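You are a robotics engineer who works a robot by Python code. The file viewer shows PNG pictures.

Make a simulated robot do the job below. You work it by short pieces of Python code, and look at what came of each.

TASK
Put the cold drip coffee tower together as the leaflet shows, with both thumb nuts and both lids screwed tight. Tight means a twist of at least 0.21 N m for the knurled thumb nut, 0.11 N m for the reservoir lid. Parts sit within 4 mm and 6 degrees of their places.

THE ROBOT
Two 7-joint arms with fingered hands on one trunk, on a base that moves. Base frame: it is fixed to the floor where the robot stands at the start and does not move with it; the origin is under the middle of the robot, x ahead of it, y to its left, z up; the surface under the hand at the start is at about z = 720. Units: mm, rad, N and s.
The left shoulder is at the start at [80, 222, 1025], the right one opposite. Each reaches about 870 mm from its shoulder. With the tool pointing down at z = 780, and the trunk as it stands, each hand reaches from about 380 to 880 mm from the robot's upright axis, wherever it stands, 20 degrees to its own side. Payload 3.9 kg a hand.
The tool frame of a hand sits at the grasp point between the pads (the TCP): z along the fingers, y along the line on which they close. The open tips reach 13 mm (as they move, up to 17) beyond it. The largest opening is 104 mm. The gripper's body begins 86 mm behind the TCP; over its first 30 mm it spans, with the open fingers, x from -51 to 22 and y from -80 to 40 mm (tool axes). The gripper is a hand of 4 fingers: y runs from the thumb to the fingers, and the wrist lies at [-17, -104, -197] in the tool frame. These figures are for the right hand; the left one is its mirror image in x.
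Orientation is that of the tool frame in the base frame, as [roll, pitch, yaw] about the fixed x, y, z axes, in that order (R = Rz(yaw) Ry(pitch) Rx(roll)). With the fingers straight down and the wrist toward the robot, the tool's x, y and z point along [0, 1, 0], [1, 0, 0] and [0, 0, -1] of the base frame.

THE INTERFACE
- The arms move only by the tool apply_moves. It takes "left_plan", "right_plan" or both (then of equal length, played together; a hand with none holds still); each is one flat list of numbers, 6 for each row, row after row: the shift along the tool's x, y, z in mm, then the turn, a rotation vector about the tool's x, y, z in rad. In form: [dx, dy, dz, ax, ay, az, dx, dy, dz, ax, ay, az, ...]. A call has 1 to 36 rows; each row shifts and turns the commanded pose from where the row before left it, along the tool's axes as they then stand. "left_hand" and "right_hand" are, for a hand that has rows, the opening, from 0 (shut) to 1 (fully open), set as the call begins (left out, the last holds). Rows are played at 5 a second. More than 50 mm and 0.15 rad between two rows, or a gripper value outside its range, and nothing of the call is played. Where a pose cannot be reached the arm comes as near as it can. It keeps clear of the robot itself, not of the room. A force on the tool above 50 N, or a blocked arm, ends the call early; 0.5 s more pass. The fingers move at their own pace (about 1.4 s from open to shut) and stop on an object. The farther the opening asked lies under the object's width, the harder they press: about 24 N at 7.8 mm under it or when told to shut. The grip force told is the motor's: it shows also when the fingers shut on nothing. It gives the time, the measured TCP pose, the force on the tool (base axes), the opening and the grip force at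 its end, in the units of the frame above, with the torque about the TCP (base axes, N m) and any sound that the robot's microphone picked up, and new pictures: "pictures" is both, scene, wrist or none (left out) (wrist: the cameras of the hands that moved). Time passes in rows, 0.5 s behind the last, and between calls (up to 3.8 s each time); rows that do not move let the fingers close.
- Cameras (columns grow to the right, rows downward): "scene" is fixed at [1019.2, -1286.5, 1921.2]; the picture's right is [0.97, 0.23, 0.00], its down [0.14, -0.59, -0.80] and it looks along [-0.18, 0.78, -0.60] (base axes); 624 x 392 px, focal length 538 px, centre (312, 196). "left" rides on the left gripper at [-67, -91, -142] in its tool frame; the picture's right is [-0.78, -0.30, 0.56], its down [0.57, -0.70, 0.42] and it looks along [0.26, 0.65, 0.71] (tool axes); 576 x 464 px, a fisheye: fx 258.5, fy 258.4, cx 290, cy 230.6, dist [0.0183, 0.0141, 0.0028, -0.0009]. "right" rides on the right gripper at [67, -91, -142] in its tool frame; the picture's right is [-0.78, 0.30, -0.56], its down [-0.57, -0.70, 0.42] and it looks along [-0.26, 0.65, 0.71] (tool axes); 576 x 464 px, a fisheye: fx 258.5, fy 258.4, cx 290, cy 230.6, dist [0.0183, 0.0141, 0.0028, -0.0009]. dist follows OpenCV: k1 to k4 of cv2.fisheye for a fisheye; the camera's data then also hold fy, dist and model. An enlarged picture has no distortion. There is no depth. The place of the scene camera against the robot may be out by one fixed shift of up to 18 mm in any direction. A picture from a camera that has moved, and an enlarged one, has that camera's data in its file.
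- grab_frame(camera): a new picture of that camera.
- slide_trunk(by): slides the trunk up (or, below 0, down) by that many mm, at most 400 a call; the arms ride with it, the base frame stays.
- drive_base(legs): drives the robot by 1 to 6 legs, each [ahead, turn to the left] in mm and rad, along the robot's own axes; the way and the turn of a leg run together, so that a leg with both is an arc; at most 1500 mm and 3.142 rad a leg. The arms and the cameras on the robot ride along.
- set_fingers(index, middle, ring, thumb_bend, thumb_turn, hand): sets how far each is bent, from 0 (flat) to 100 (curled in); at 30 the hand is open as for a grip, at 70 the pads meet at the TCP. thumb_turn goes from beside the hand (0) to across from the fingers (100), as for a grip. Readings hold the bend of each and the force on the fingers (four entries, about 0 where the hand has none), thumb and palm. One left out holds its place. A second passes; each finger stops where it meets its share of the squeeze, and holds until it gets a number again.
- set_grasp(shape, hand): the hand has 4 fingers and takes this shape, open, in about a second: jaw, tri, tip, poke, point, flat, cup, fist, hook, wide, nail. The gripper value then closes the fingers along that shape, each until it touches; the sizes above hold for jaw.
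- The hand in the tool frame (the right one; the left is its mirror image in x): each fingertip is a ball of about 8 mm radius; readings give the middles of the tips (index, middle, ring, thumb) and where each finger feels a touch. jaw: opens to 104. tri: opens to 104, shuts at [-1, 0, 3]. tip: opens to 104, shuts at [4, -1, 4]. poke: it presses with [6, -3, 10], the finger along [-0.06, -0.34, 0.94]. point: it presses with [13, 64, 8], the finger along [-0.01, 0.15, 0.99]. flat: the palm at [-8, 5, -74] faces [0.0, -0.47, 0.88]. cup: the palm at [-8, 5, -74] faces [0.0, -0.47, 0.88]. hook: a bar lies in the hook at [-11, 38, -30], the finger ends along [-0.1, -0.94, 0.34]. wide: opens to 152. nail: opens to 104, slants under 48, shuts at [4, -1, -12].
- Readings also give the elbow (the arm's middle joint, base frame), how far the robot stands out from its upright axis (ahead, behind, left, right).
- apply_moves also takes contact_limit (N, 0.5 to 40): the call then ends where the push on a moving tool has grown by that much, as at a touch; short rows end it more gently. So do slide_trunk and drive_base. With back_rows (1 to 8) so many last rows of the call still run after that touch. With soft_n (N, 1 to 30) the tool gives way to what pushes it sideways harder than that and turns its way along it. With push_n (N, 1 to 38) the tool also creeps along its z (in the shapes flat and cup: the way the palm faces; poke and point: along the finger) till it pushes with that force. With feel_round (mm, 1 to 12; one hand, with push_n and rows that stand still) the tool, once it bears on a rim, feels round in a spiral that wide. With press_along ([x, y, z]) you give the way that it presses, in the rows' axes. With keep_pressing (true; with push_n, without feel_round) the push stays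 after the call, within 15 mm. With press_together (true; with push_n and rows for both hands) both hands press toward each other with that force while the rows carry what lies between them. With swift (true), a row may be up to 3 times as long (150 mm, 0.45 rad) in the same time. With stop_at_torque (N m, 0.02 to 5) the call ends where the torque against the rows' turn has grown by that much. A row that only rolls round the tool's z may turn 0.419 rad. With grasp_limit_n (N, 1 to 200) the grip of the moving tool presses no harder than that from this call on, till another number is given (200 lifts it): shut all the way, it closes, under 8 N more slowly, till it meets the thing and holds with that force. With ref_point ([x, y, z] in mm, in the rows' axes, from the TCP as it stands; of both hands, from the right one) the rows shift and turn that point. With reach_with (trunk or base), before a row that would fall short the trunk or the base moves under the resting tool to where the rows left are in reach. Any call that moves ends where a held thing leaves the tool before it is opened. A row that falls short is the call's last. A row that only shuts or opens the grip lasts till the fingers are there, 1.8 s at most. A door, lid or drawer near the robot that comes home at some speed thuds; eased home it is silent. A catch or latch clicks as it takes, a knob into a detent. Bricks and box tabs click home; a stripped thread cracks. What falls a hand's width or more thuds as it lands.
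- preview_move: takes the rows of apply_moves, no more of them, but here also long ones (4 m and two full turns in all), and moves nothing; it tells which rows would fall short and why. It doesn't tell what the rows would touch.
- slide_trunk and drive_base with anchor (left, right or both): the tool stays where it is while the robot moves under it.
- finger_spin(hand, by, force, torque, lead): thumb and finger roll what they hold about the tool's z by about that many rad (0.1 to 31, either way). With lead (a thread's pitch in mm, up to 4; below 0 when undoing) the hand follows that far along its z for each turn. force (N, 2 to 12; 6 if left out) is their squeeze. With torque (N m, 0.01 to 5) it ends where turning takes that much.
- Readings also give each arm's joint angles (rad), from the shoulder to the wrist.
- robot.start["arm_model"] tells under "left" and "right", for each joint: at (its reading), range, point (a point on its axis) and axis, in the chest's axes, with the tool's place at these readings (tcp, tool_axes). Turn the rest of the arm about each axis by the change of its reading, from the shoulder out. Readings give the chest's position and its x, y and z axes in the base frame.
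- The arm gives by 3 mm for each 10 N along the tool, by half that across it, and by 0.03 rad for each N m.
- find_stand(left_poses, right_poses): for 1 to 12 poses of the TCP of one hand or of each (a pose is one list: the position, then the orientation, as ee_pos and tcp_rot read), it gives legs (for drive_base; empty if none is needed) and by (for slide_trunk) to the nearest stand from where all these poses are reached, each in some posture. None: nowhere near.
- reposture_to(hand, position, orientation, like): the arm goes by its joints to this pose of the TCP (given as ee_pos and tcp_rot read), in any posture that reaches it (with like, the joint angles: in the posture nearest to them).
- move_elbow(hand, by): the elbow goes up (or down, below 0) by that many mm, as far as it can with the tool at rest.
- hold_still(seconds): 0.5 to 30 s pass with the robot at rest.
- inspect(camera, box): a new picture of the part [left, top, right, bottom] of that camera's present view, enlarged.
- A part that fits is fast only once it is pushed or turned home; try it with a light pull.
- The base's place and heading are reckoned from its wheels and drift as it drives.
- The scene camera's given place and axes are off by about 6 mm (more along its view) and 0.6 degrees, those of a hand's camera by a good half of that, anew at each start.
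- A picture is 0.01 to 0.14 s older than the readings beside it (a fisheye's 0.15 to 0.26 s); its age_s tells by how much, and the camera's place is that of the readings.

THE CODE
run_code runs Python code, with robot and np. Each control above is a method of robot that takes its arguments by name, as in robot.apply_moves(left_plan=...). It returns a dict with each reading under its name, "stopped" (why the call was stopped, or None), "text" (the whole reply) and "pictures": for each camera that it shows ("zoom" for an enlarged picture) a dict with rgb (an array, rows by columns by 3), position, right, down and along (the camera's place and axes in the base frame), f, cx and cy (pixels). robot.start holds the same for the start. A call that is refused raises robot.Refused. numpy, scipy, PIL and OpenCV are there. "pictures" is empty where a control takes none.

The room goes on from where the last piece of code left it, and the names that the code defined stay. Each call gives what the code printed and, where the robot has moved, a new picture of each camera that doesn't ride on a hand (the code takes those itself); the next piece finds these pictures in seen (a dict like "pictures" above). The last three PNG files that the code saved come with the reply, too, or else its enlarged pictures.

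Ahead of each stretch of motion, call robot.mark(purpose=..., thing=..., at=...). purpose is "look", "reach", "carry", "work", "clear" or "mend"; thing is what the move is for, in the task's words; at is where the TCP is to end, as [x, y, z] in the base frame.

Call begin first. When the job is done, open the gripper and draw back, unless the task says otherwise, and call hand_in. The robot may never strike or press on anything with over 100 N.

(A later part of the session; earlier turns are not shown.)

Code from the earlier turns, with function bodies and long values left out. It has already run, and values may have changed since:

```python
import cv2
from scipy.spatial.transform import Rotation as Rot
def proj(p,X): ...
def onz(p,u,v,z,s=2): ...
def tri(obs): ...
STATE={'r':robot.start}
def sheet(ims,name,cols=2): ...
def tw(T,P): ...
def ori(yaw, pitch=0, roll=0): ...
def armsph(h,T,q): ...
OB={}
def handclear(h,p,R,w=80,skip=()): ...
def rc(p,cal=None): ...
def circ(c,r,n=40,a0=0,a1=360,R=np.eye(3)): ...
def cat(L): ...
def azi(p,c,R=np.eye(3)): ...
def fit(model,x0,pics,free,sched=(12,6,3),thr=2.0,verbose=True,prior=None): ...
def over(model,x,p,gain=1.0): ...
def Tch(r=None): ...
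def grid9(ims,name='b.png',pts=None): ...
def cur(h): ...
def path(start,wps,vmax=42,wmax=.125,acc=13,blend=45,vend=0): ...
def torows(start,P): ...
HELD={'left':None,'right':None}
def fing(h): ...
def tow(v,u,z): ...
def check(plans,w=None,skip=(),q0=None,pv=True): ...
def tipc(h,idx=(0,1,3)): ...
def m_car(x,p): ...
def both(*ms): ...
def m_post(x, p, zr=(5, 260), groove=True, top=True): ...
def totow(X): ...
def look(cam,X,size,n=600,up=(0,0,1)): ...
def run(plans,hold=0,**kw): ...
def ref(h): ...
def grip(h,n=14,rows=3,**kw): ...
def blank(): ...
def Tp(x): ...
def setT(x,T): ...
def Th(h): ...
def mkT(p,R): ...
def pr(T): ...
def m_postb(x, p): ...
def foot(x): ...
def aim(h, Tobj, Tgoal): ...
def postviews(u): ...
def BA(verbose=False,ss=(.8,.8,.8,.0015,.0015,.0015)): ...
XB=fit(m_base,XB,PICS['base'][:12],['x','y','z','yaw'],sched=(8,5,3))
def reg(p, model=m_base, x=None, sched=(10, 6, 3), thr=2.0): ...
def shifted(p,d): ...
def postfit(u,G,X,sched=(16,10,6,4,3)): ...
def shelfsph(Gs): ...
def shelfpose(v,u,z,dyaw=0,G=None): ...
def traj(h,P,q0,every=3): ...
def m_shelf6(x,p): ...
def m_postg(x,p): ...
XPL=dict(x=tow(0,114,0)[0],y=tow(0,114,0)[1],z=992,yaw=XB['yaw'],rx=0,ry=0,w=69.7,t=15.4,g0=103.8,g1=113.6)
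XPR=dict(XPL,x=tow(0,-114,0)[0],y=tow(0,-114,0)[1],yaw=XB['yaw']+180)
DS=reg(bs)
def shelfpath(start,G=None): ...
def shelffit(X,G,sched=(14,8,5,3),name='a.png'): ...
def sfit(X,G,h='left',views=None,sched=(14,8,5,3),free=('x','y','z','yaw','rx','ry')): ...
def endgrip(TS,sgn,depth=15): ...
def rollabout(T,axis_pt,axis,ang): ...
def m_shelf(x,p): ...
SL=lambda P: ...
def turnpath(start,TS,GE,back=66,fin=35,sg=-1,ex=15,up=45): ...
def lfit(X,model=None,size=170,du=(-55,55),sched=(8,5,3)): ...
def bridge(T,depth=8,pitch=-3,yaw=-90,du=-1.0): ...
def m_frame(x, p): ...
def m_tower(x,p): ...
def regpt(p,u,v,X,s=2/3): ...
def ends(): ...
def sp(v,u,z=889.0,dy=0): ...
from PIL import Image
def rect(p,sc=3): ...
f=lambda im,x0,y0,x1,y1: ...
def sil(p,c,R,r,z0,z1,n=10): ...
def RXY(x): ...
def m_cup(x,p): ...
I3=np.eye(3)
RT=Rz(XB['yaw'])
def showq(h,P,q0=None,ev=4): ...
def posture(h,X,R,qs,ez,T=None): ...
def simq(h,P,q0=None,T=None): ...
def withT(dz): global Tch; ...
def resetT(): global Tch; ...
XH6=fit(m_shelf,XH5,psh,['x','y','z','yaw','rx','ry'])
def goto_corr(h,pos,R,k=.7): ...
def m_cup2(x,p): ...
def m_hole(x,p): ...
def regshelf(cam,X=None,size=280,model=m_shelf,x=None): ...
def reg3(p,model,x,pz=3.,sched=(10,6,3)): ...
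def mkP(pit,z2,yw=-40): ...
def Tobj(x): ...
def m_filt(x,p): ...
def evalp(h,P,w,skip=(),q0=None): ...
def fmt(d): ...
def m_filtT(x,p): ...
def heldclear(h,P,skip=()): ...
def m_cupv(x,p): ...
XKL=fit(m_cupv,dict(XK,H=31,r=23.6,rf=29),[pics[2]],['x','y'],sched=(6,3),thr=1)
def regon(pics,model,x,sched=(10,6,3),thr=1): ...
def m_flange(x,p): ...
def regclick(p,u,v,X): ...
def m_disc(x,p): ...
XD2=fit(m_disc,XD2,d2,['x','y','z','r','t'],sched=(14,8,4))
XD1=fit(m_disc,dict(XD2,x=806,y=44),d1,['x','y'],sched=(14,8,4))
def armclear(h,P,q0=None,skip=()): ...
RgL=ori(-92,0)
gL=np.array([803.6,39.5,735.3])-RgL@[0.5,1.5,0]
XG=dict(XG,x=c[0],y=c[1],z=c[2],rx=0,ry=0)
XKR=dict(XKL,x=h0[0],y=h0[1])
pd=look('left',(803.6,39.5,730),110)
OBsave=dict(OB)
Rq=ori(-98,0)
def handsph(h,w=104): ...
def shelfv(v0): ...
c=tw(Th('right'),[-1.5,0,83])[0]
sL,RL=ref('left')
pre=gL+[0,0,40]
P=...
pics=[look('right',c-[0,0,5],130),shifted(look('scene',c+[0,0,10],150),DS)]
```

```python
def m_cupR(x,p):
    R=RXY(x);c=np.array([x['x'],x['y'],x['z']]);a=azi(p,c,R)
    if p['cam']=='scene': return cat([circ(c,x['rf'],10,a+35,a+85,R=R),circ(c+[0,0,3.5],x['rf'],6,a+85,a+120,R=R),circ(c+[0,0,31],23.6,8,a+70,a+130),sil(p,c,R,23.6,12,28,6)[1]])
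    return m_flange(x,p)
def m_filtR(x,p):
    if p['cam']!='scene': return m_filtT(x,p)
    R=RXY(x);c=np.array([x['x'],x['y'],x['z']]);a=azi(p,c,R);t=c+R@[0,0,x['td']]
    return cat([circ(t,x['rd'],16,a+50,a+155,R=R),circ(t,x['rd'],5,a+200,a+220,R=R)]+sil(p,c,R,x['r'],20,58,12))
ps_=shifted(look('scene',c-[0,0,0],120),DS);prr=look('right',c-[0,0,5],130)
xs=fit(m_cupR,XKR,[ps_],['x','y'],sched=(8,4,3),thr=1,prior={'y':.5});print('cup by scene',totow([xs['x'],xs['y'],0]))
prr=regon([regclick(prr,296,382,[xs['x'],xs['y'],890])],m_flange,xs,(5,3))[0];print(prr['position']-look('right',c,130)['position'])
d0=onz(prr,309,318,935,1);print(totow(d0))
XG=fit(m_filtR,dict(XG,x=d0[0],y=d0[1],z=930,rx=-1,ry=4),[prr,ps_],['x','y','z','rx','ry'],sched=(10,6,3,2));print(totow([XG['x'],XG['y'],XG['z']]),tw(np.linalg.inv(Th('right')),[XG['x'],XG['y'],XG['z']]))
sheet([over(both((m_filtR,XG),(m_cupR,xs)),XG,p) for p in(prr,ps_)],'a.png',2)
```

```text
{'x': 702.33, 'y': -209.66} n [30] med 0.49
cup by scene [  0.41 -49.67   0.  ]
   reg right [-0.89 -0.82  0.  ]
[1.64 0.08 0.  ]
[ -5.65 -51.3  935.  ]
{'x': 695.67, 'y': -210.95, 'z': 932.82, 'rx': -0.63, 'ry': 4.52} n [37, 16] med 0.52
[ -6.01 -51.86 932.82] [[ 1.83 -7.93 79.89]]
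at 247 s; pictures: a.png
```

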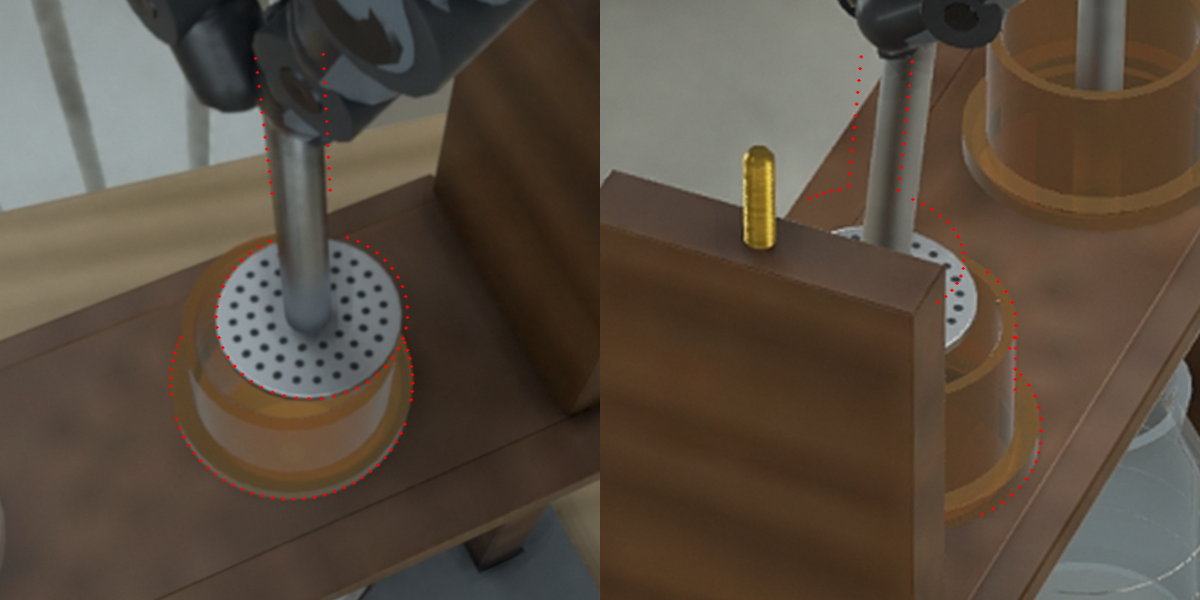

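```python
d0,e_=tri([(prr,309,317,1),(ps_,279.5,289,1)]);print(totow(d0),e_)
XG=fit(m_filtR,dict(XG,x=d0[0],y=d0[1],z=d0[2]-4.8,rx=-2,ry=4),[prr,ps_],['x','y','z','rx','ry'],sched=(6,4,3,2));print(totow([XG['x'],XG['y'],XG['z']]),tw(np.linalg.inv(Th('right')),[XG['x'],XG['y'],XG['z']]))
sheet([over(both((m_filtR,XG),(m_cupR,xs)),XG,p) for p in(prr,ps_)],'a.png',2)
```

```text
[ -2.78 -52.42 929.41] [0.2, 0.2]
{'x': 698.79, 'y': -212.26, 'z': 924.9, 'rx': -1.22, 'ry': 5.26} n [55, 45] med 0.41
[ -2.74 -52.73 924.9 ] [[ 0.38 -4.87 87.81]]
at 247 s; pictures: a.png
```

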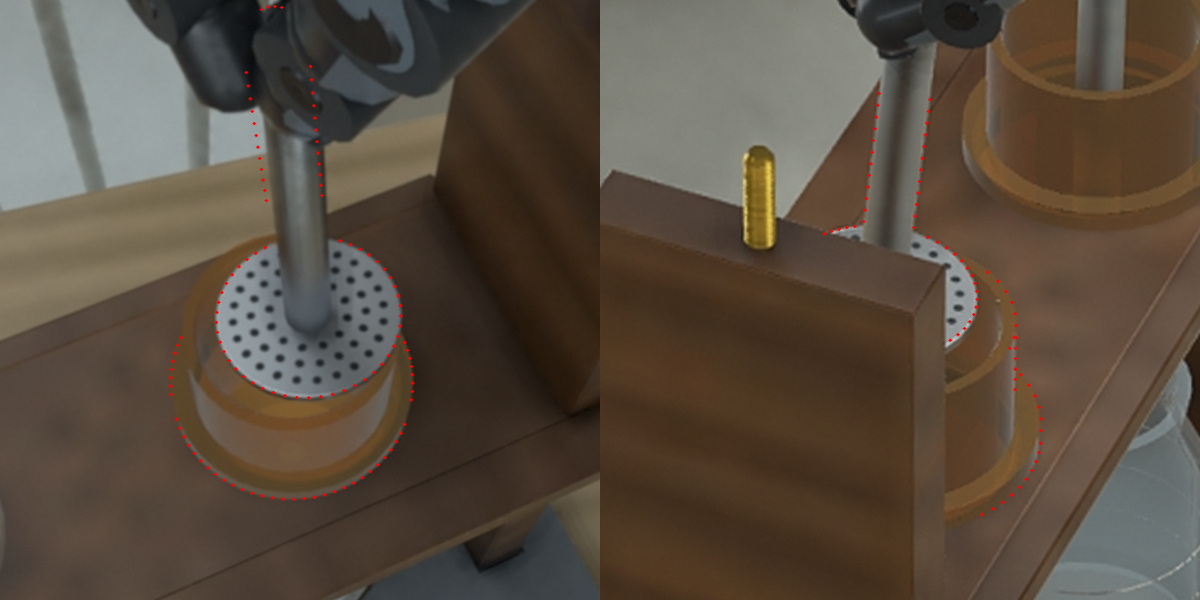

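```python
To=Tobj(dict(XG,rx=0.3,ry=5.2));cz=np.array([xs['x'],xs['y'],0])
p1,R1=aim('right',To,mkT(cz+[0,0,923.5],I3));p2=p1-[0,0,78]
s,Rs=ref('right');Rm=Rot.from_rotvec(Rot.from_matrix(R1@Rs.T).as_rotvec()/2).as_matrix()@Rs
P=[((s+p1)/2,Rm),(p1,R1)]+path((p1,R1),[(p2,R1)],vmax=9,wmax=.05,acc=5)
OB.pop('filtR');check({'right':P},w={'right':6},skip=('shelf','carR','cupR'),pv=False)
robot.mark(purpose='carry',thing='second filter',at=list(p2+[0,0,4]))
r=run({'right':P},contact_limit=1.8);fing('right');print('bottom z about',923.5+r['right_ee_pos'][2]-p1[2])
c=tow(0,-52,910)
sheet([look('right',c,130),shifted(look('scene',c+[0,0,15],150),DS)],'a.png',2)
```

```text
rows 13 {('right', 'hand'): (16, 'postR', 25, 'row 9'), ('right', 'arm'): (111, 'postR', 15, 'row 13'), ('right', 'held'): (35, 'postR', 4, 'row 1')} between arms 224
   right end q [ 1.07  1.19 -1.59  2.    0.39 -0.69  1.35] elbow [ 313. -416. 1254.] limit margin 0.37
t 250.8 stopped stopped in row 13 (right hand): the force on the tool changed by as much as was asked; the commanded pose now lies on the row's line, as far along as the tool got
  right [700.5, -208.8, 938.2] yaw/pitch/roll 3.1 5.0 -0.6 F [-0.3, -0.3, 1.1] M [0.0, 0.04, 0.02] w 0.0 gf 7.1 
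    q [1.087, 1.197, -1.599, 2.009, 0.405, -0.691, 1.342] elbow [312.0, -417.6, 1257.2]
   {'right_touch': [[2.9, 4.8, 2.2], [-7.7, 4.1, 3.5], None, [0.0, 0.7, 2.0]], 'stopped in row 13 (right hand)': "the force on the tool changed by as much as was asked; the commanded pose now lies on the row's line, as far along as the tool got"}
right tips [[7.1, 4.4, 2.4], [-10.7, 1.1, 2.4], [-30.1, -5.1, -63.3], [1.1, -4.0, 1.0]] ff [2.5, 2.6, 0.1, 0.0, 1.7, 0.0] bend [71.0, 72.0, 100.0, 72.0, 100.0] tri
bottom z about 850.1580449053097
at 251 s; pictures: scene, a.png
```

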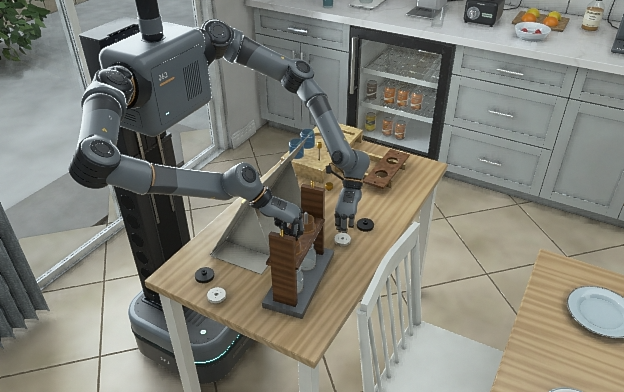

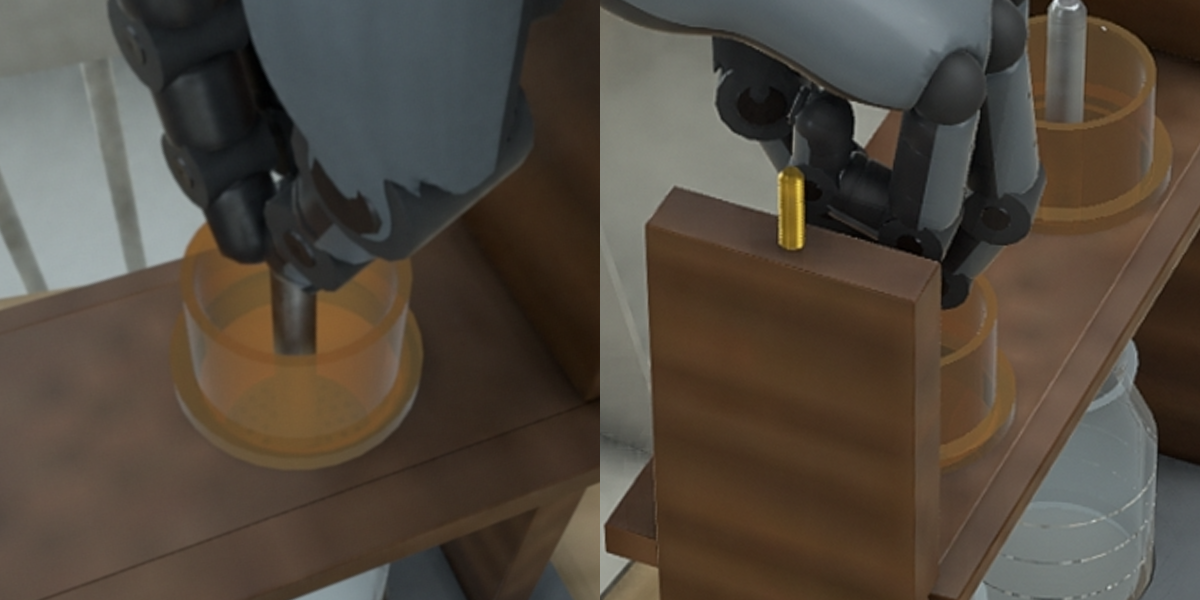

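```python
HELD['right']=None;OB['stemR']=(tow(0,-50,930),RT,(5,5,12))
x_=fit(m_disc,XD1,[pd],['x','y'],sched=(8,4));pd2=look('left',(803.6,39.5,730),110);x2_=fit(m_disc,XD1,[pd2],['x','y'],sched=(8,4))
sR,RR=cur('right')
for yaw in(-30,-15,0,15,30):
    RgR=ori(yaw,0);gR=np.array([486.4,-284.4,735.3])-RgR@[-0.5,1.5,0]
    PR=[(sR,RR)]+path((sR,RR),[(sR+[0,0,35],None,15),(tow(-85,-68,975),ori(3,0),50),((520,-290,860),ori(yaw*.7,0),80),(gR+[0,0,40],RgR,1),(gR,RgR)],acc=9)
    print(yaw,fmt(evalp('right',PR,20,('stemR','cupR','disc2'))),handclear('right',gR,RgR,76,('disc2',)))
sheet([over(m_disc,x_,pd),over(m_disc,x2_,pd2)],'a.png',2)
```

```text
{'x': 803.17, 'y': 39.89} n [49] med 0.37
{'x': 801.55, 'y': 39.34} n [46] med 0.59
-30 J4 2.33 J6 0.69 dq 0.15 lim 0.18 cl 6 em 0.0006 q [ 0.51  1.23 -1.69  1.91 -0.29 -0.9   2.17] el [ 213. -419. 1176.] (15, 'lid2', 49)
-15 J4 2.33 J6 0.66 dq 0.16 lim 0.19 cl 6 em 0.0007 q [ 0.46  1.28 -1.63  1.86 -0.43 -0.67  2.05] el [ 199. -423. 1185.] (26, 'lid2', 49)
0 J4 2.32 J6 0.41 dq 0.18 lim 0.19 cl 5 em 0.0009 q [ 0.37  1.31 -1.51  1.8  -0.57 -0.41  1.92] el [ 183. -423. 1187.] (38, 'lid2', 49)
15 J4 2.31 J6 0.15 dq 0.2 lim 0.2 cl 5 em 0.0003 q [ 0.23  1.3  -1.3   1.74 -0.55 -0.15  1.62] el [ 163. -418. 1177.] (49, 'lid2', 49)
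30 J4 2.3 J6 0.0 dq 0.16 lim 0.21 cl 5 em 0.001 q [ 0.3   1.31 -1.36  1.72 -0.21  0.01  1.11] el [ 174. -421. 1183.] (61, 'lid2', 49)
at 251 s; pictures: a.png
```

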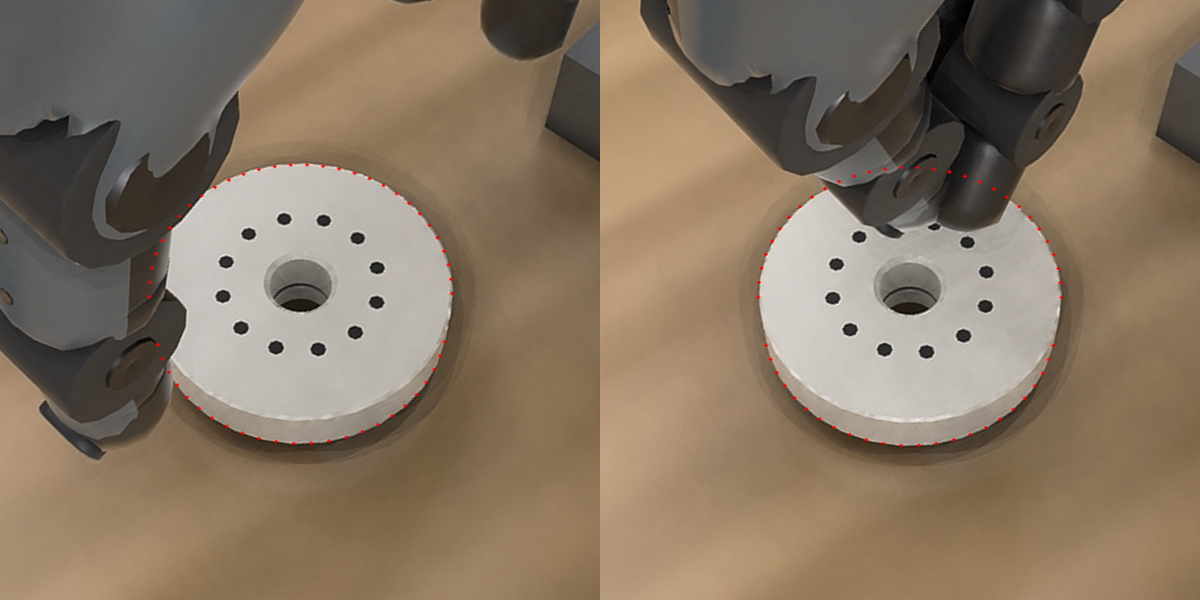

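```python
RgR=ori(-8,0);gR=np.array([486.4,-284.4,735.3])-RgR@[-0.5,1.5,0]
PR=[(sR,RR)]+path((sR,RR),[(sR+[0,0,38],None,15),(tow(-75,-60,980),ori(6,0),45),(tow(-125,-125,930),ori(6,0),60),(gR+[5,-5,100],RgR,50),(gR+[0,0,40],RgR)],acc=9)
for i,(p,R) in enumerate(PR): print(i+1,totow(p).round(),handclear('right',p,R,14,('stemR',)))
gL=np.array([802.0,39.5,735.5])-RgL@[0.5,1.5,0];pl_,Rl_=goto_corr('left',gL,RgL)
PL=[ref('left')]*5+path(ref('left'),[(pl_,Rl_)],vmax=12,acc=6)
q=check({'left':PL,'right':PR},w={'left':76,'right':14},skip=('stemR','cupR','disc1'),pv=False);print(fmt(evalp('right',PR,14,('stemR','cupR'))))
```

```text
1 [ -2. -49. 938.] (7, 'cupR', 50)
2 [ -2. -49. 944.] (13, 'cupR', 50)
3 [ -2. -49. 958.] (17, 'postR', 25)
4 [-11. -50. 976.] (20, 'studR', 25)
5 [-41. -55. 978.] (19, 'postR', 25)
6 [-75. -68. 972.] (10, 'postR', 22)
7 [-100.  -93.  955.] (16, 'postR', 22)
8 [-122. -116.  932.] (40, 'postR', 30)
9 [-145. -132.  904.] (65, 'postR', 30)
10 [-167. -143.  876.] (78, 'shelf', 38)
11 [-186. -151.  850.] (95, 'shelf', 38)
12 [-197. -154.  826.] (78, 'disc2', 34)
13 [-202. -155.  806.] (57, 'disc2', 34)
14 [-204. -153.  790.] (41, 'disc2', 34)
15 [-204. -153.  780.] (31, 'disc2', 34)
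16 [-205. -152.  775.] (27, 'disc2', 34)
rows 16 {('left', 'hand'): (15, 'base', 41, 'row 10'), ('left', 'arm'): (15, 'sheet', 10, 'row 11'), ('right', 'hand'): (10, 'postR', 22, 'row 6'), ('right', 'arm'): (113, 'postR', 15, 'row 1')} between arms 221
   left end q [ 0.89  0.55 -1.24  0.9   1.93 -0.73 -1.23] elbow [ 577.  300. 1130.] limit margin 0.86
   right end q [ 0.47  1.41 -1.59  1.98 -0.42 -0.58  1.92] elbow [ 185. -431. 1218.] limit margin 0.20
J4 2.31 J6 0.53 dq 0.19 lim 0.2 cl 10 em 0.0006 q [ 0.47  1.41 -1.59  1.98 -0.42 -0.58  1.92] el [ 185. -431. 1218.]
at 251 s; pictures: none, as the robot has not moved
```

```python
p=shifted(look('scene',(690,200,1030),330,800),DS);A=armsph('left',Tch(),np.array(STATE['r']['left_joint angles']))
im=p['rgb'].copy();q_=rc(p)
for s_ in A[6:]:
    u,v=proj(q_,s_[:3])[0];u2,v2=proj(q_,s_[:3]+q_['right']*s_[3])[0];cv2.circle(im,(int(u),int(v)),int(abs(u2-u)),(255,0,0),1)
for X in((661,251,986),(549,-155,986)):
    u,v=proj(q_,X)[0];cv2.drawMarker(im,(int(u),int(v)),(0,255,0))
Image.fromarray(im).save('a.png')
```

```text
at 251 s; pictures: a.png
```

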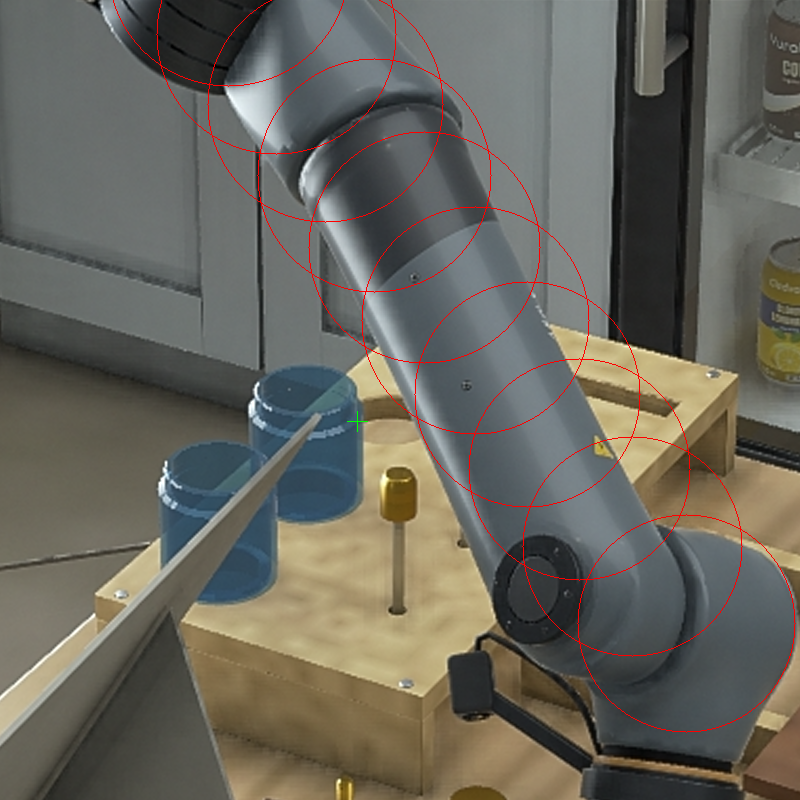

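```python
PR=[(sR,RR)]+path((sR,RR),[(sR+[0,0,38],None,15),(tow(-90,-55,980),ori(8,0),45),(tow(-135,-125,930),ori(6,0),60),(gR+[5,-5,100],RgR,50),(gR+[0,0,40],RgR)],acc=9)
print(fmt(evalp('right',PR,14,('stemR','cupR'))))
robot.mark(purpose='reach',thing='white discs',at=list(gL))
r=run({'left':PL,'right':PR},hold=0,left_hand=0.72,right_hand=0.12);fing('left');print(gL)
pd=look('right',(486.4,-284.4,730),110);x2_=fit(m_disc,XD2,[pd],['x','y'],sched=(14,8,4))
sheet([over(m_disc,x2_,pd),look('left',(803,39.5,735),110),look('scene',(803,39.5,740),130),look('scene',tow(0,0,900),220)],'a.png',2)
```

```text
J4 2.35 J6 0.53 dq 0.19 lim 0.16 cl 17 em 0.0007 q [ 0.47  1.41 -1.6   1.98 -0.42 -0.58  1.93] el [ 186. -431. 1218.]
t 255.1 stopped None
  left [801.0, 41.0, 733.2] yaw/pitch/roll -91.7 -0.1 0.1 F [0.5, -0.7, -0.7] M [-0.01, 0.0, 0.01] w 74.8 gf 0.1 
    q [0.876, 0.564, -1.246, 0.93, 1.906, -0.719, -1.197] elbow [576.3, 302.6, 1128.9]
  right [485.2, -283.0, 774.5] yaw/pitch/roll -8.1 0.3 -0.2 F [0.1, 0.1, -0.3] M [0.02, 0.0, -0.02] w 11.0 gf 0.0 
    q [0.447, 1.403, -1.578, 1.984, -0.426, -0.59, 1.923] elbow [181.3, -430.6, 1216.6]
   miss [-1.99 -0.17 -1.39] [ 0.33 -0.11  0.58]
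   miss [ 0.22  0.7  -0.8 ] [-0.26 -0.23 -0.07]
left tips [[-11.2, 45.1, 4.4], [10.7, 45.0, 4.1], [30.1, -6.7, -54.0], [1.7, -45.6, 3.7]] ff [0.0, 0.1, 0.0, 0.1, 0.1, 0.0] bend [41.0, 41.0, 95.0, 42.0, 99.0] tri
[801.55  41.02 735.5 ]
{'x': 484.66, 'y': -282.5} n [48] med 0.97
at 255 s; pictures: scene, a.png
```

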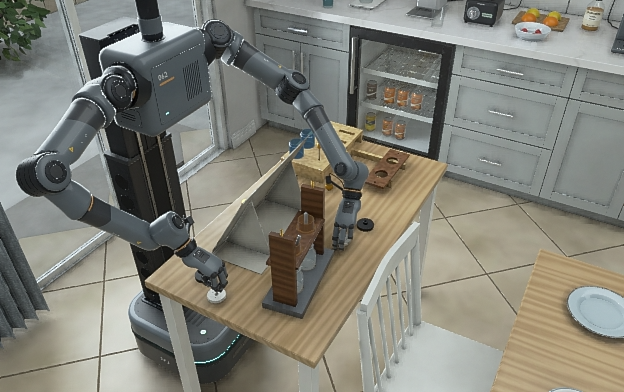

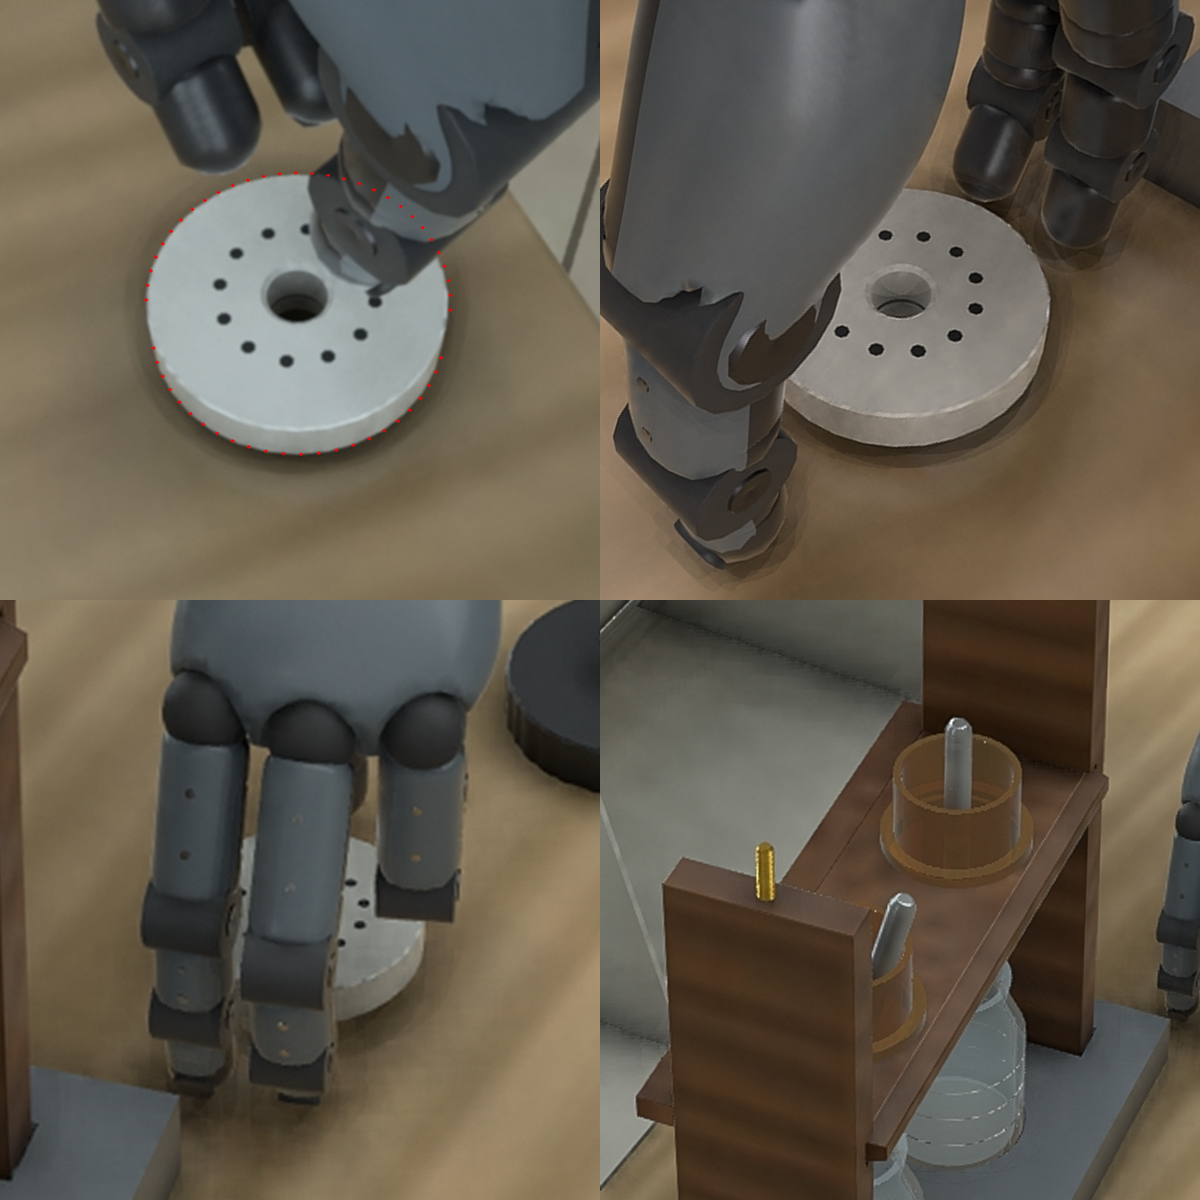

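```python
gR=np.array([485.0,-282.8,735.5])-RgR@[-0.5,1.5,0];pr2,Rr_=goto_corr('right',gR,RgR)
PR=[ref('right')]*3+path(ref('right'),[(pr2,Rr_)],vmax=12,acc=6)
s,Rs=ref('left');PL=[(s+[0.5,0,2.0],Rs)]
robot.mark(purpose='reach',thing='white discs',at=list(gR))
r=run({'left':PL,'right':PR},left_hand=0.0,right_hand=0.72,grasp_limit_n=11);fing('left');fing('right');print(gR,tipc('left'))
sheet([look('right',(485,-283,735),110),look('left',(803,39.5,735),110),look('scene',(803,39.5,740),130),look('scene',(486,-284,740),130)],'a.png',2)
```

```text
t 257.4 stopped None
  left [800.8, 40.4, 736.6] yaw/pitch/roll -91.8 -0.1 0.1 F [-1.1, -0.3, 0.3] M [0.03, -0.01, 0.01] w 45.0 gf 11.3 
    q [0.88, 0.576, -1.25, 0.951, 1.901, -0.717, -1.183] elbow [579.1, 306.1, 1129.9]
  right [484.7, -282.9, 735.4] yaw/pitch/roll -8.1 0.1 0.3 F [0.4, 0.5, 0.7] M [0.02, -0.02, -0.01] w 74.1 gf 0.0 
    q [0.419, 1.302, -1.581, 1.84, -0.508, -0.555, 1.998] elbow [191.8, -425.5, 1188.7]
   miss [-2.69 -0.77  0.01] [ 0.33 -0.11  0.46]
   miss [ 1.27 -0.32 -0.66] [ 0.08 -0.35 -0.17]
   {'left_touch': [[-7.6, 23.9, 3.5], [11.1, 25.1, 4.1], None, [0.9, -26.4, 3.2]]}
left tips [[-9.9, 29.1, 4.0], [11.0, 31.2, 4.4], [30.0, -8.2, -60.1], [0.0, -32.0, 2.7]] ff [4.6, 5.2, 0.1, 0.0, 10.1, 0.1] bend [53.0, 52.0, 99.0, 53.0, 100.0] tri
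right tips [[11.2, 45.2, 3.9], [-11.6, 44.9, 4.5], [-29.5, -7.0, -53.4], [-0.2, -46.2, 2.5]] ff [0.0, 0.0, 0.0, 0.1, 0.0, 0.0] bend [41.0, 41.0, 95.0, 42.0, 99.0] tri
[ 483.58 -282.1   735.5 ] (array([ 3.59, -0.07,  3.7 ]), np.float64(32.13384187039446))
at 257 s; pictures: scene, a.png
```

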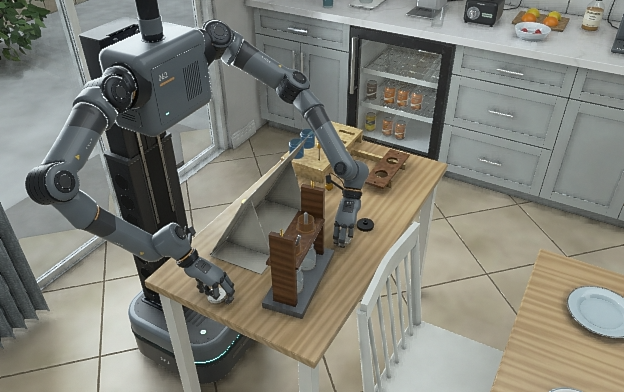

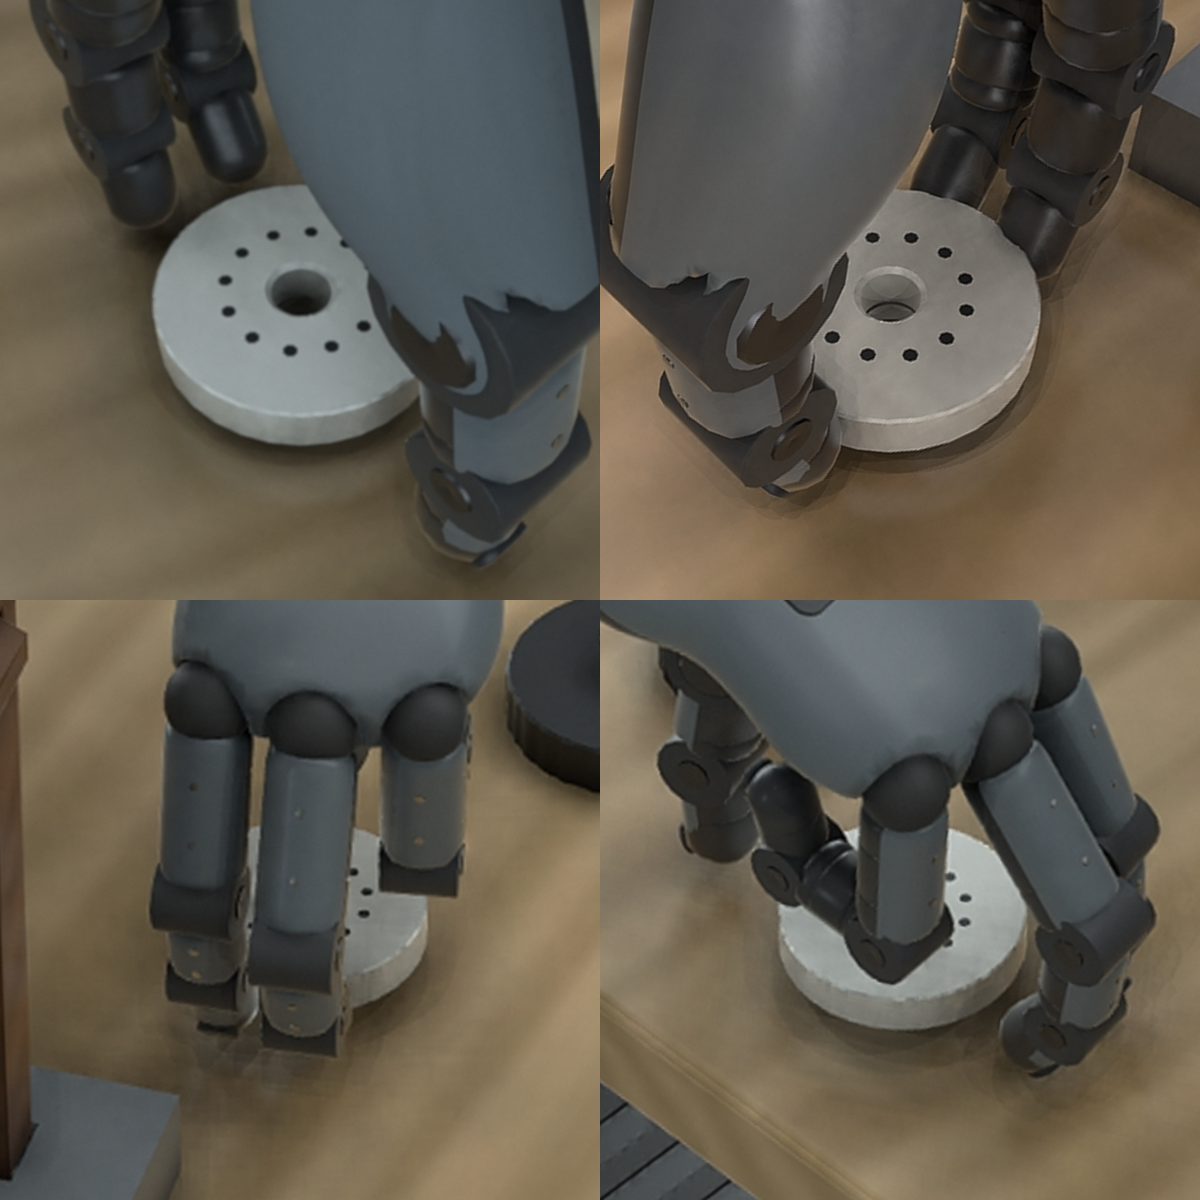

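```python
r=grip('right',11,4);print(tipc('right'))
OB.pop('disc1');OB.pop('disc2');OB['stemR']=(tow(12,-50,930),RT,(14,6,12))
HD=[[dx,dy,4,8] for dx,dy in((19,0),(-19,0),(0,19),(0,-19),(13,13),(-13,13),(13,-13),(-13,-13))]+[[0,0,8,8]]
HELD['left']=HD;HELD['right']=HD
sL,RL=ref('left');sR,RR=ref('right')
wl=tow(125,70,985);PL=path((sL,RL),[(sL+[0,0,50],None,30),(sL+[30,-5,170],ori(-80,0),70),(wl,ori(-55,0))],acc=9,vmax=36)
RpR=ori(3,0);tpR=tow(10,-51,975)
PR=path((sR,RR),[(sR+[0,0,60],None,40),(tow(-140,-125,925),ori(2,0),60),(tow(-90,-55,980),ori(6,0),45),(tpR,RpR)],acc=9,vmax=36)
q=check({'left':PL,'right':PR},w={'left':46,'right':46},pv=False);print(fmt(evalp('left',PL,46)));print(fmt(evalp('right',PR,46)))
```

```text
t 259.5 stopped None
  right [484.5, -283.1, 735.5] yaw/pitch/roll -8.1 0.1 0.2 F [0.0, 0.3, -0.4] M [-0.02, -0.01, 0.0] w 45.1 gf 11.0 
    q [0.419, 1.302, -1.583, 1.84, -0.508, -0.555, 1.998] elbow [191.8, -425.5, 1188.7]
   miss [ 1.07 -0.52 -0.56] [ 0.02 -0.34 -0.17]
   {'right_mean force': [-0.03, 0.04, 0.13], 'right_touch': [[8.0, 25.3, 3.5], [-8.9, 25.4, 4.0], None, [0.5, -25.6, 2.9]]}
right tips [[9.9, 30.9, 3.9], [-10.5, 30.3, 4.4], [-29.7, -6.8, -61.8], [0.2, -32.2, 3.1]] ff [5.8, 5.1, 0.0, 0.0, 10.6, 0.0] bend [52.0, 53.0, 100.0, 53.0, 100.0] tri
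(array([0.6 , 0.03, 3.8 ]), np.float64(32.23669691651461))
rows 16 {('left', 'hand'): (29, 'base', 41, 'row 1'), ('left', 'arm'): (20, 'sheet', 10, 'row 1'), ('left', 'held'): (46, 'base', 2, 'row 1'), ('right', 'hand'): (18, 'postR', 22, 'row 10'), ('right', 'arm'): (138, 'studR', 15, 'row 16'), ('right', 'held'): (17, 'stemR', 8, 'row 15')} between arms 94
   left end q [ 1.37  0.69 -1.51  1.43  1.21 -0.68  0.54] elbow [ 624.  284. 1265.] limit margin 0.92
   right end q [ 1.26  1.21 -1.63  2.01  0.74 -0.73  1.17] elbow [ 330. -411. 1292.] limit margin 0.16
J4 1.51 J6 0.59 dq 0.25 lim 0.92 cl 29 em 0.0006 q [ 1.37  0.69 -1.51  1.43  1.21 -0.68  0.54] el [ 624.  284. 1265.]
J4 2.36 J6 0.56 dq 0.16 lim 0.16 cl 18 em 0.0007 q [ 1.26  1.21 -1.63  2.01  0.74 -0.73  1.17] el [ 330. -411. 1292.]
at 259 s; pictures: scene
```

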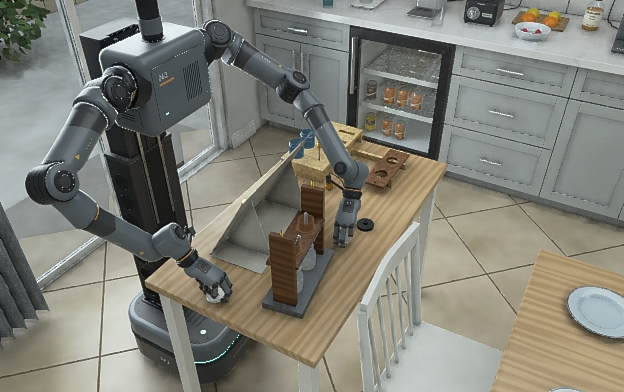

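```python
tpR=tow(-40,-52,976)
PR=path((sR,RR),[(sR+[0,0,60],None,40),(tow(-140,-125,925),ori(2,0),60),(tow(-95,-55,978),ori(5,0),40),(tpR,RpR)],acc=9,vmax=36)
print(fmt(evalp('right',PR,46)))
robot.mark(purpose='carry',thing='white discs',at=list(tpR))
r=run({'left':PL,'right':PR},hold=1);fing('left');fing('right')
c=tow(8,-50,925)
pics=[look('left',c,130),look('right',c,130),shifted(look('scene',c,130),DS)]
sheet([over(m_cupv,xs,p) for p in pics],'a.png',3)
```

```text
J4 2.37 J6 0.56 dq 0.15 lim 0.15 cl 20 em 0.0007 q [ 1.21  1.33 -1.63  2.19  0.62 -0.76  1.25] el [ 295. -424. 1296.]
t 263.1 stopped None
  left [840.0, -108.9, 985.0] yaw/pitch/roll -54.7 0.1 0.3 F [0.8, -0.5, -0.8] M [-0.03, -0.01, 0.02] w 44.6 gf 11.2 
    q [1.351, 0.691, -1.503, 1.443, 1.176, -0.686, 0.564] elbow [627.8, 286.2, 1265.1]
  right [659.3, -206.6, 976.0] yaw/pitch/roll 3.2 -0.0 0.1 F [0.3, -0.6, -0.6] M [-0.03, 0.0, 0.02] w 44.9 gf 10.6 
    q [1.169, 1.323, -1.595, 2.19, 0.618, -0.771, 1.237] elbow [291.7, -425.6, 1291.3]
   miss [-1.96 -0.96  0.  ] [ 0.12 -0.33  0.29]
   miss [-2.67 -0.1   0.  ] [0.06 0.04 0.16]
   {'left_touch': [[-7.1, 23.6, 4.4], [11.4, 25.2, 3.7], None, [0.1, -25.8, 3.5]], 'right_touch': [[7.6, 25.4, 3.7], [-9.5, 25.3, 4.0], None, [-0.2, -26.0, 2.9]]}
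left tips [[-9.9, 29.1, 4.0], [11.0, 31.2, 4.4], [29.5, -5.3, -64.1], [0.0, -32.0, 2.7]] ff [4.7, 5.2, 0.0, 0.0, 9.9, 0.0] bend [54.0, 52.0, 100.0, 53.0, 100.0] tri
right tips [[10.1, 29.9, 4.4], [-10.5, 30.3, 4.4], [-29.6, -4.9, -64.4], [0.2, -32.2, 3.1]] ff [5.7, 4.9, 0.1, 0.0, 10.3, 0.1] bend [52.0, 53.0, 100.0, 53.0, 100.0] tri
at 263 s; pictures: scene, a.png
```

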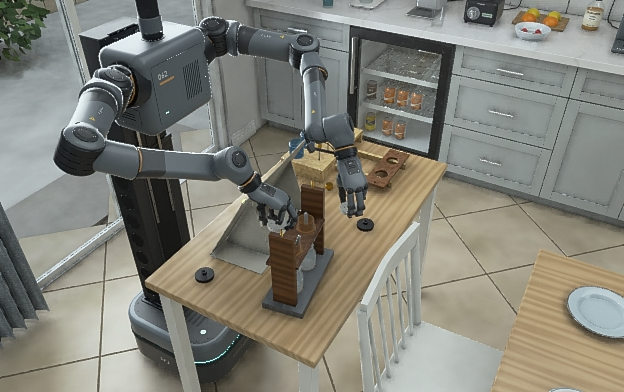

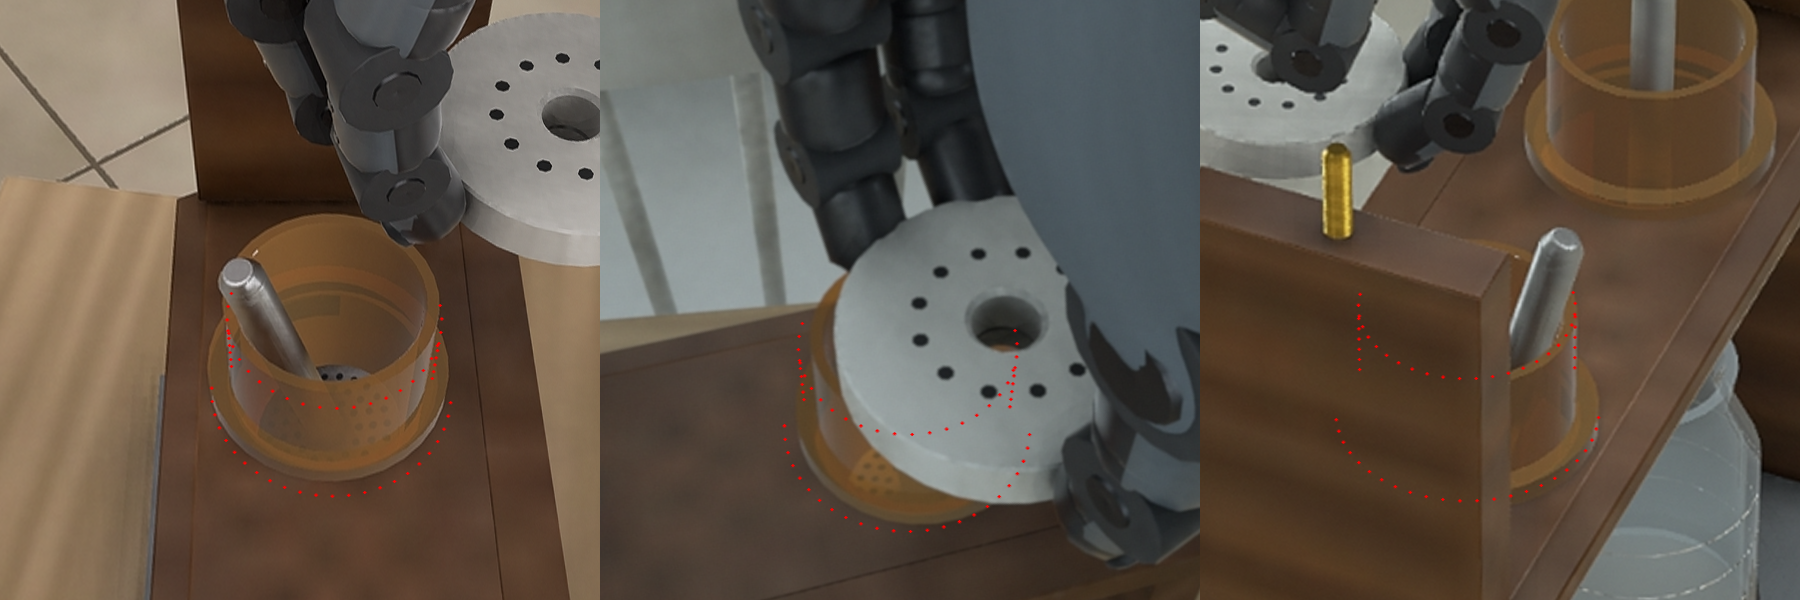

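```python
pw=look('left',tow(0,-10,900),280,800)
def m_tw2(x,p):
    d=np.array([x['x']-XB['x'],x['y']-XB['y'],x['z']-XB['z']]);P_,T_=cat([m_shelf(XH6,p),m_postg(XPR,p),m_postg(XPL,p)]);return P_+d,T_
sheet([over(m_tw2,XB,pw),cv2.resize(over(m_cupv,dict(XKL),look('left',tow(0,52,915),130)),(800,800))],'a.png')
```

```text
at 263 s; pictures: a.png
```

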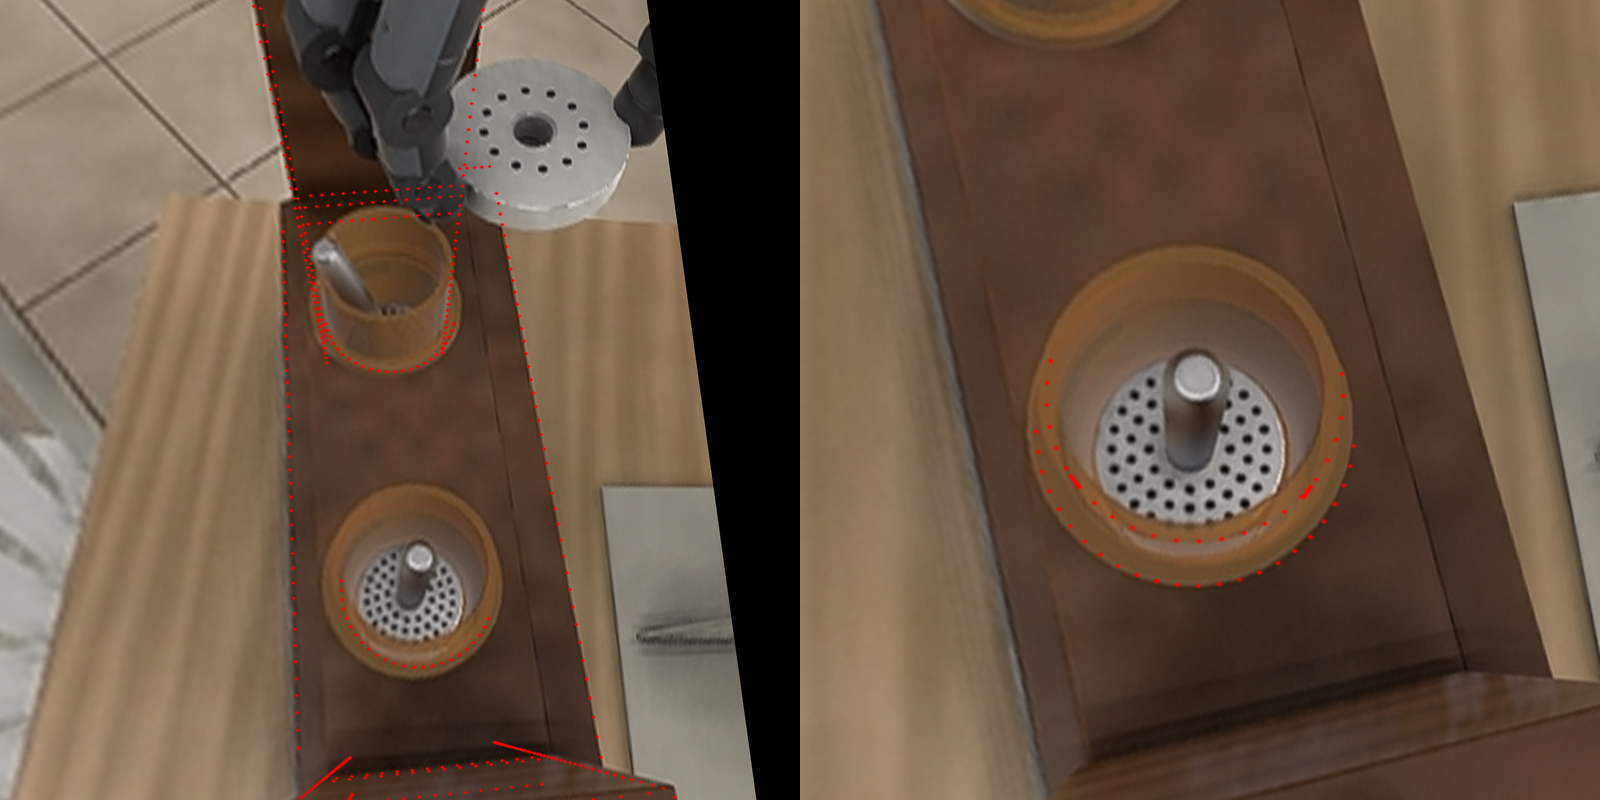

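```python
def m_rim(x,p):
    R=RXY(x);c=np.array([x['x'],x['y'],x['z']]);a=azi(p,c,R)
    if p['cam']=='scene' and x['y']<-160: return m_cupR(x,p)
    return cat([circ(c+R@[0,0,x['H']],x['r'],20,a+115,a+245,R=R),circ(c,x['rf'],24,a-75,a+75,R=R)])
h0=tow(1,-53,888.7);XKR=fit(m_rim,dict(xs,x=h0[0],y=h0[1]),[pics[0]],['x','y'],sched=(8,4,3),thr=1);print('cup R',totow([XKR['x'],XKR['y'],0]))
pL=[look('left',tow(0,52,915),130),shifted(look('scene',tow(0,52,915),130),DS)]
XKL=fit(m_rim,XKL,pL[:1],['x','y'],sched=(8,4,3),thr=1);print('cup L',totow([XKL['x'],XKL['y'],0]))
tipR,e_=tri([(pics[0],237,271,1),(pics[2],360,240,1)]);print('tip R',totow(tipR),e_)
def m_disch(x,p):
    R=RXY(x);c=np.array([x['x'],x['y'],x['z']]);a=azi(p,c,R)
    L=[circ(c,6.6,16,R=R)]
    for a0,a1 in x['arcs'][p['cam']]:
        aa=np.arange(a0,a1,6.)
        for t in aa:
            near=abs((t+180)%360-180)<80
            L.append(circ(c-R@[0,0,x['t'] if near else 0.4],x['r'],1,a+t,a+t+1,R=R))
    return cat(L)
cD=tw(Th('right'),[0.6,0,-0.8])[0]
pD=[look('left',cD,90),look('right',cD,90),shifted(look('scene',cD,90),DS)]
XE=dict(XD2,x=cD[0],y=cD[1],z=cD[2],arcs={'left':[(-30,160)],'right':[(-180,20)],'scene':[(-75,-20),(200,275)]})
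sheet([over(m_rim,XKR,pics[0]),over(m_rim,XKR,pics[2]),over(m_rim,XKL,pL[1])]+[over(m_disch,XE,p) for p in pD],'a.png',3)
```

```text
{'x': 702.55, 'y': -213.55} n [35] med 0.18
cup R [  1.16 -53.5    0.  ]
{'x': 716.58, 'y': -110.08} n [43] med 1.04
cup L [ 1.06 50.92  0.  ]
tip R [ 20.6  -45.28 942.05] [0.1, 0.1]
at 263 s; pictures: a.png
```

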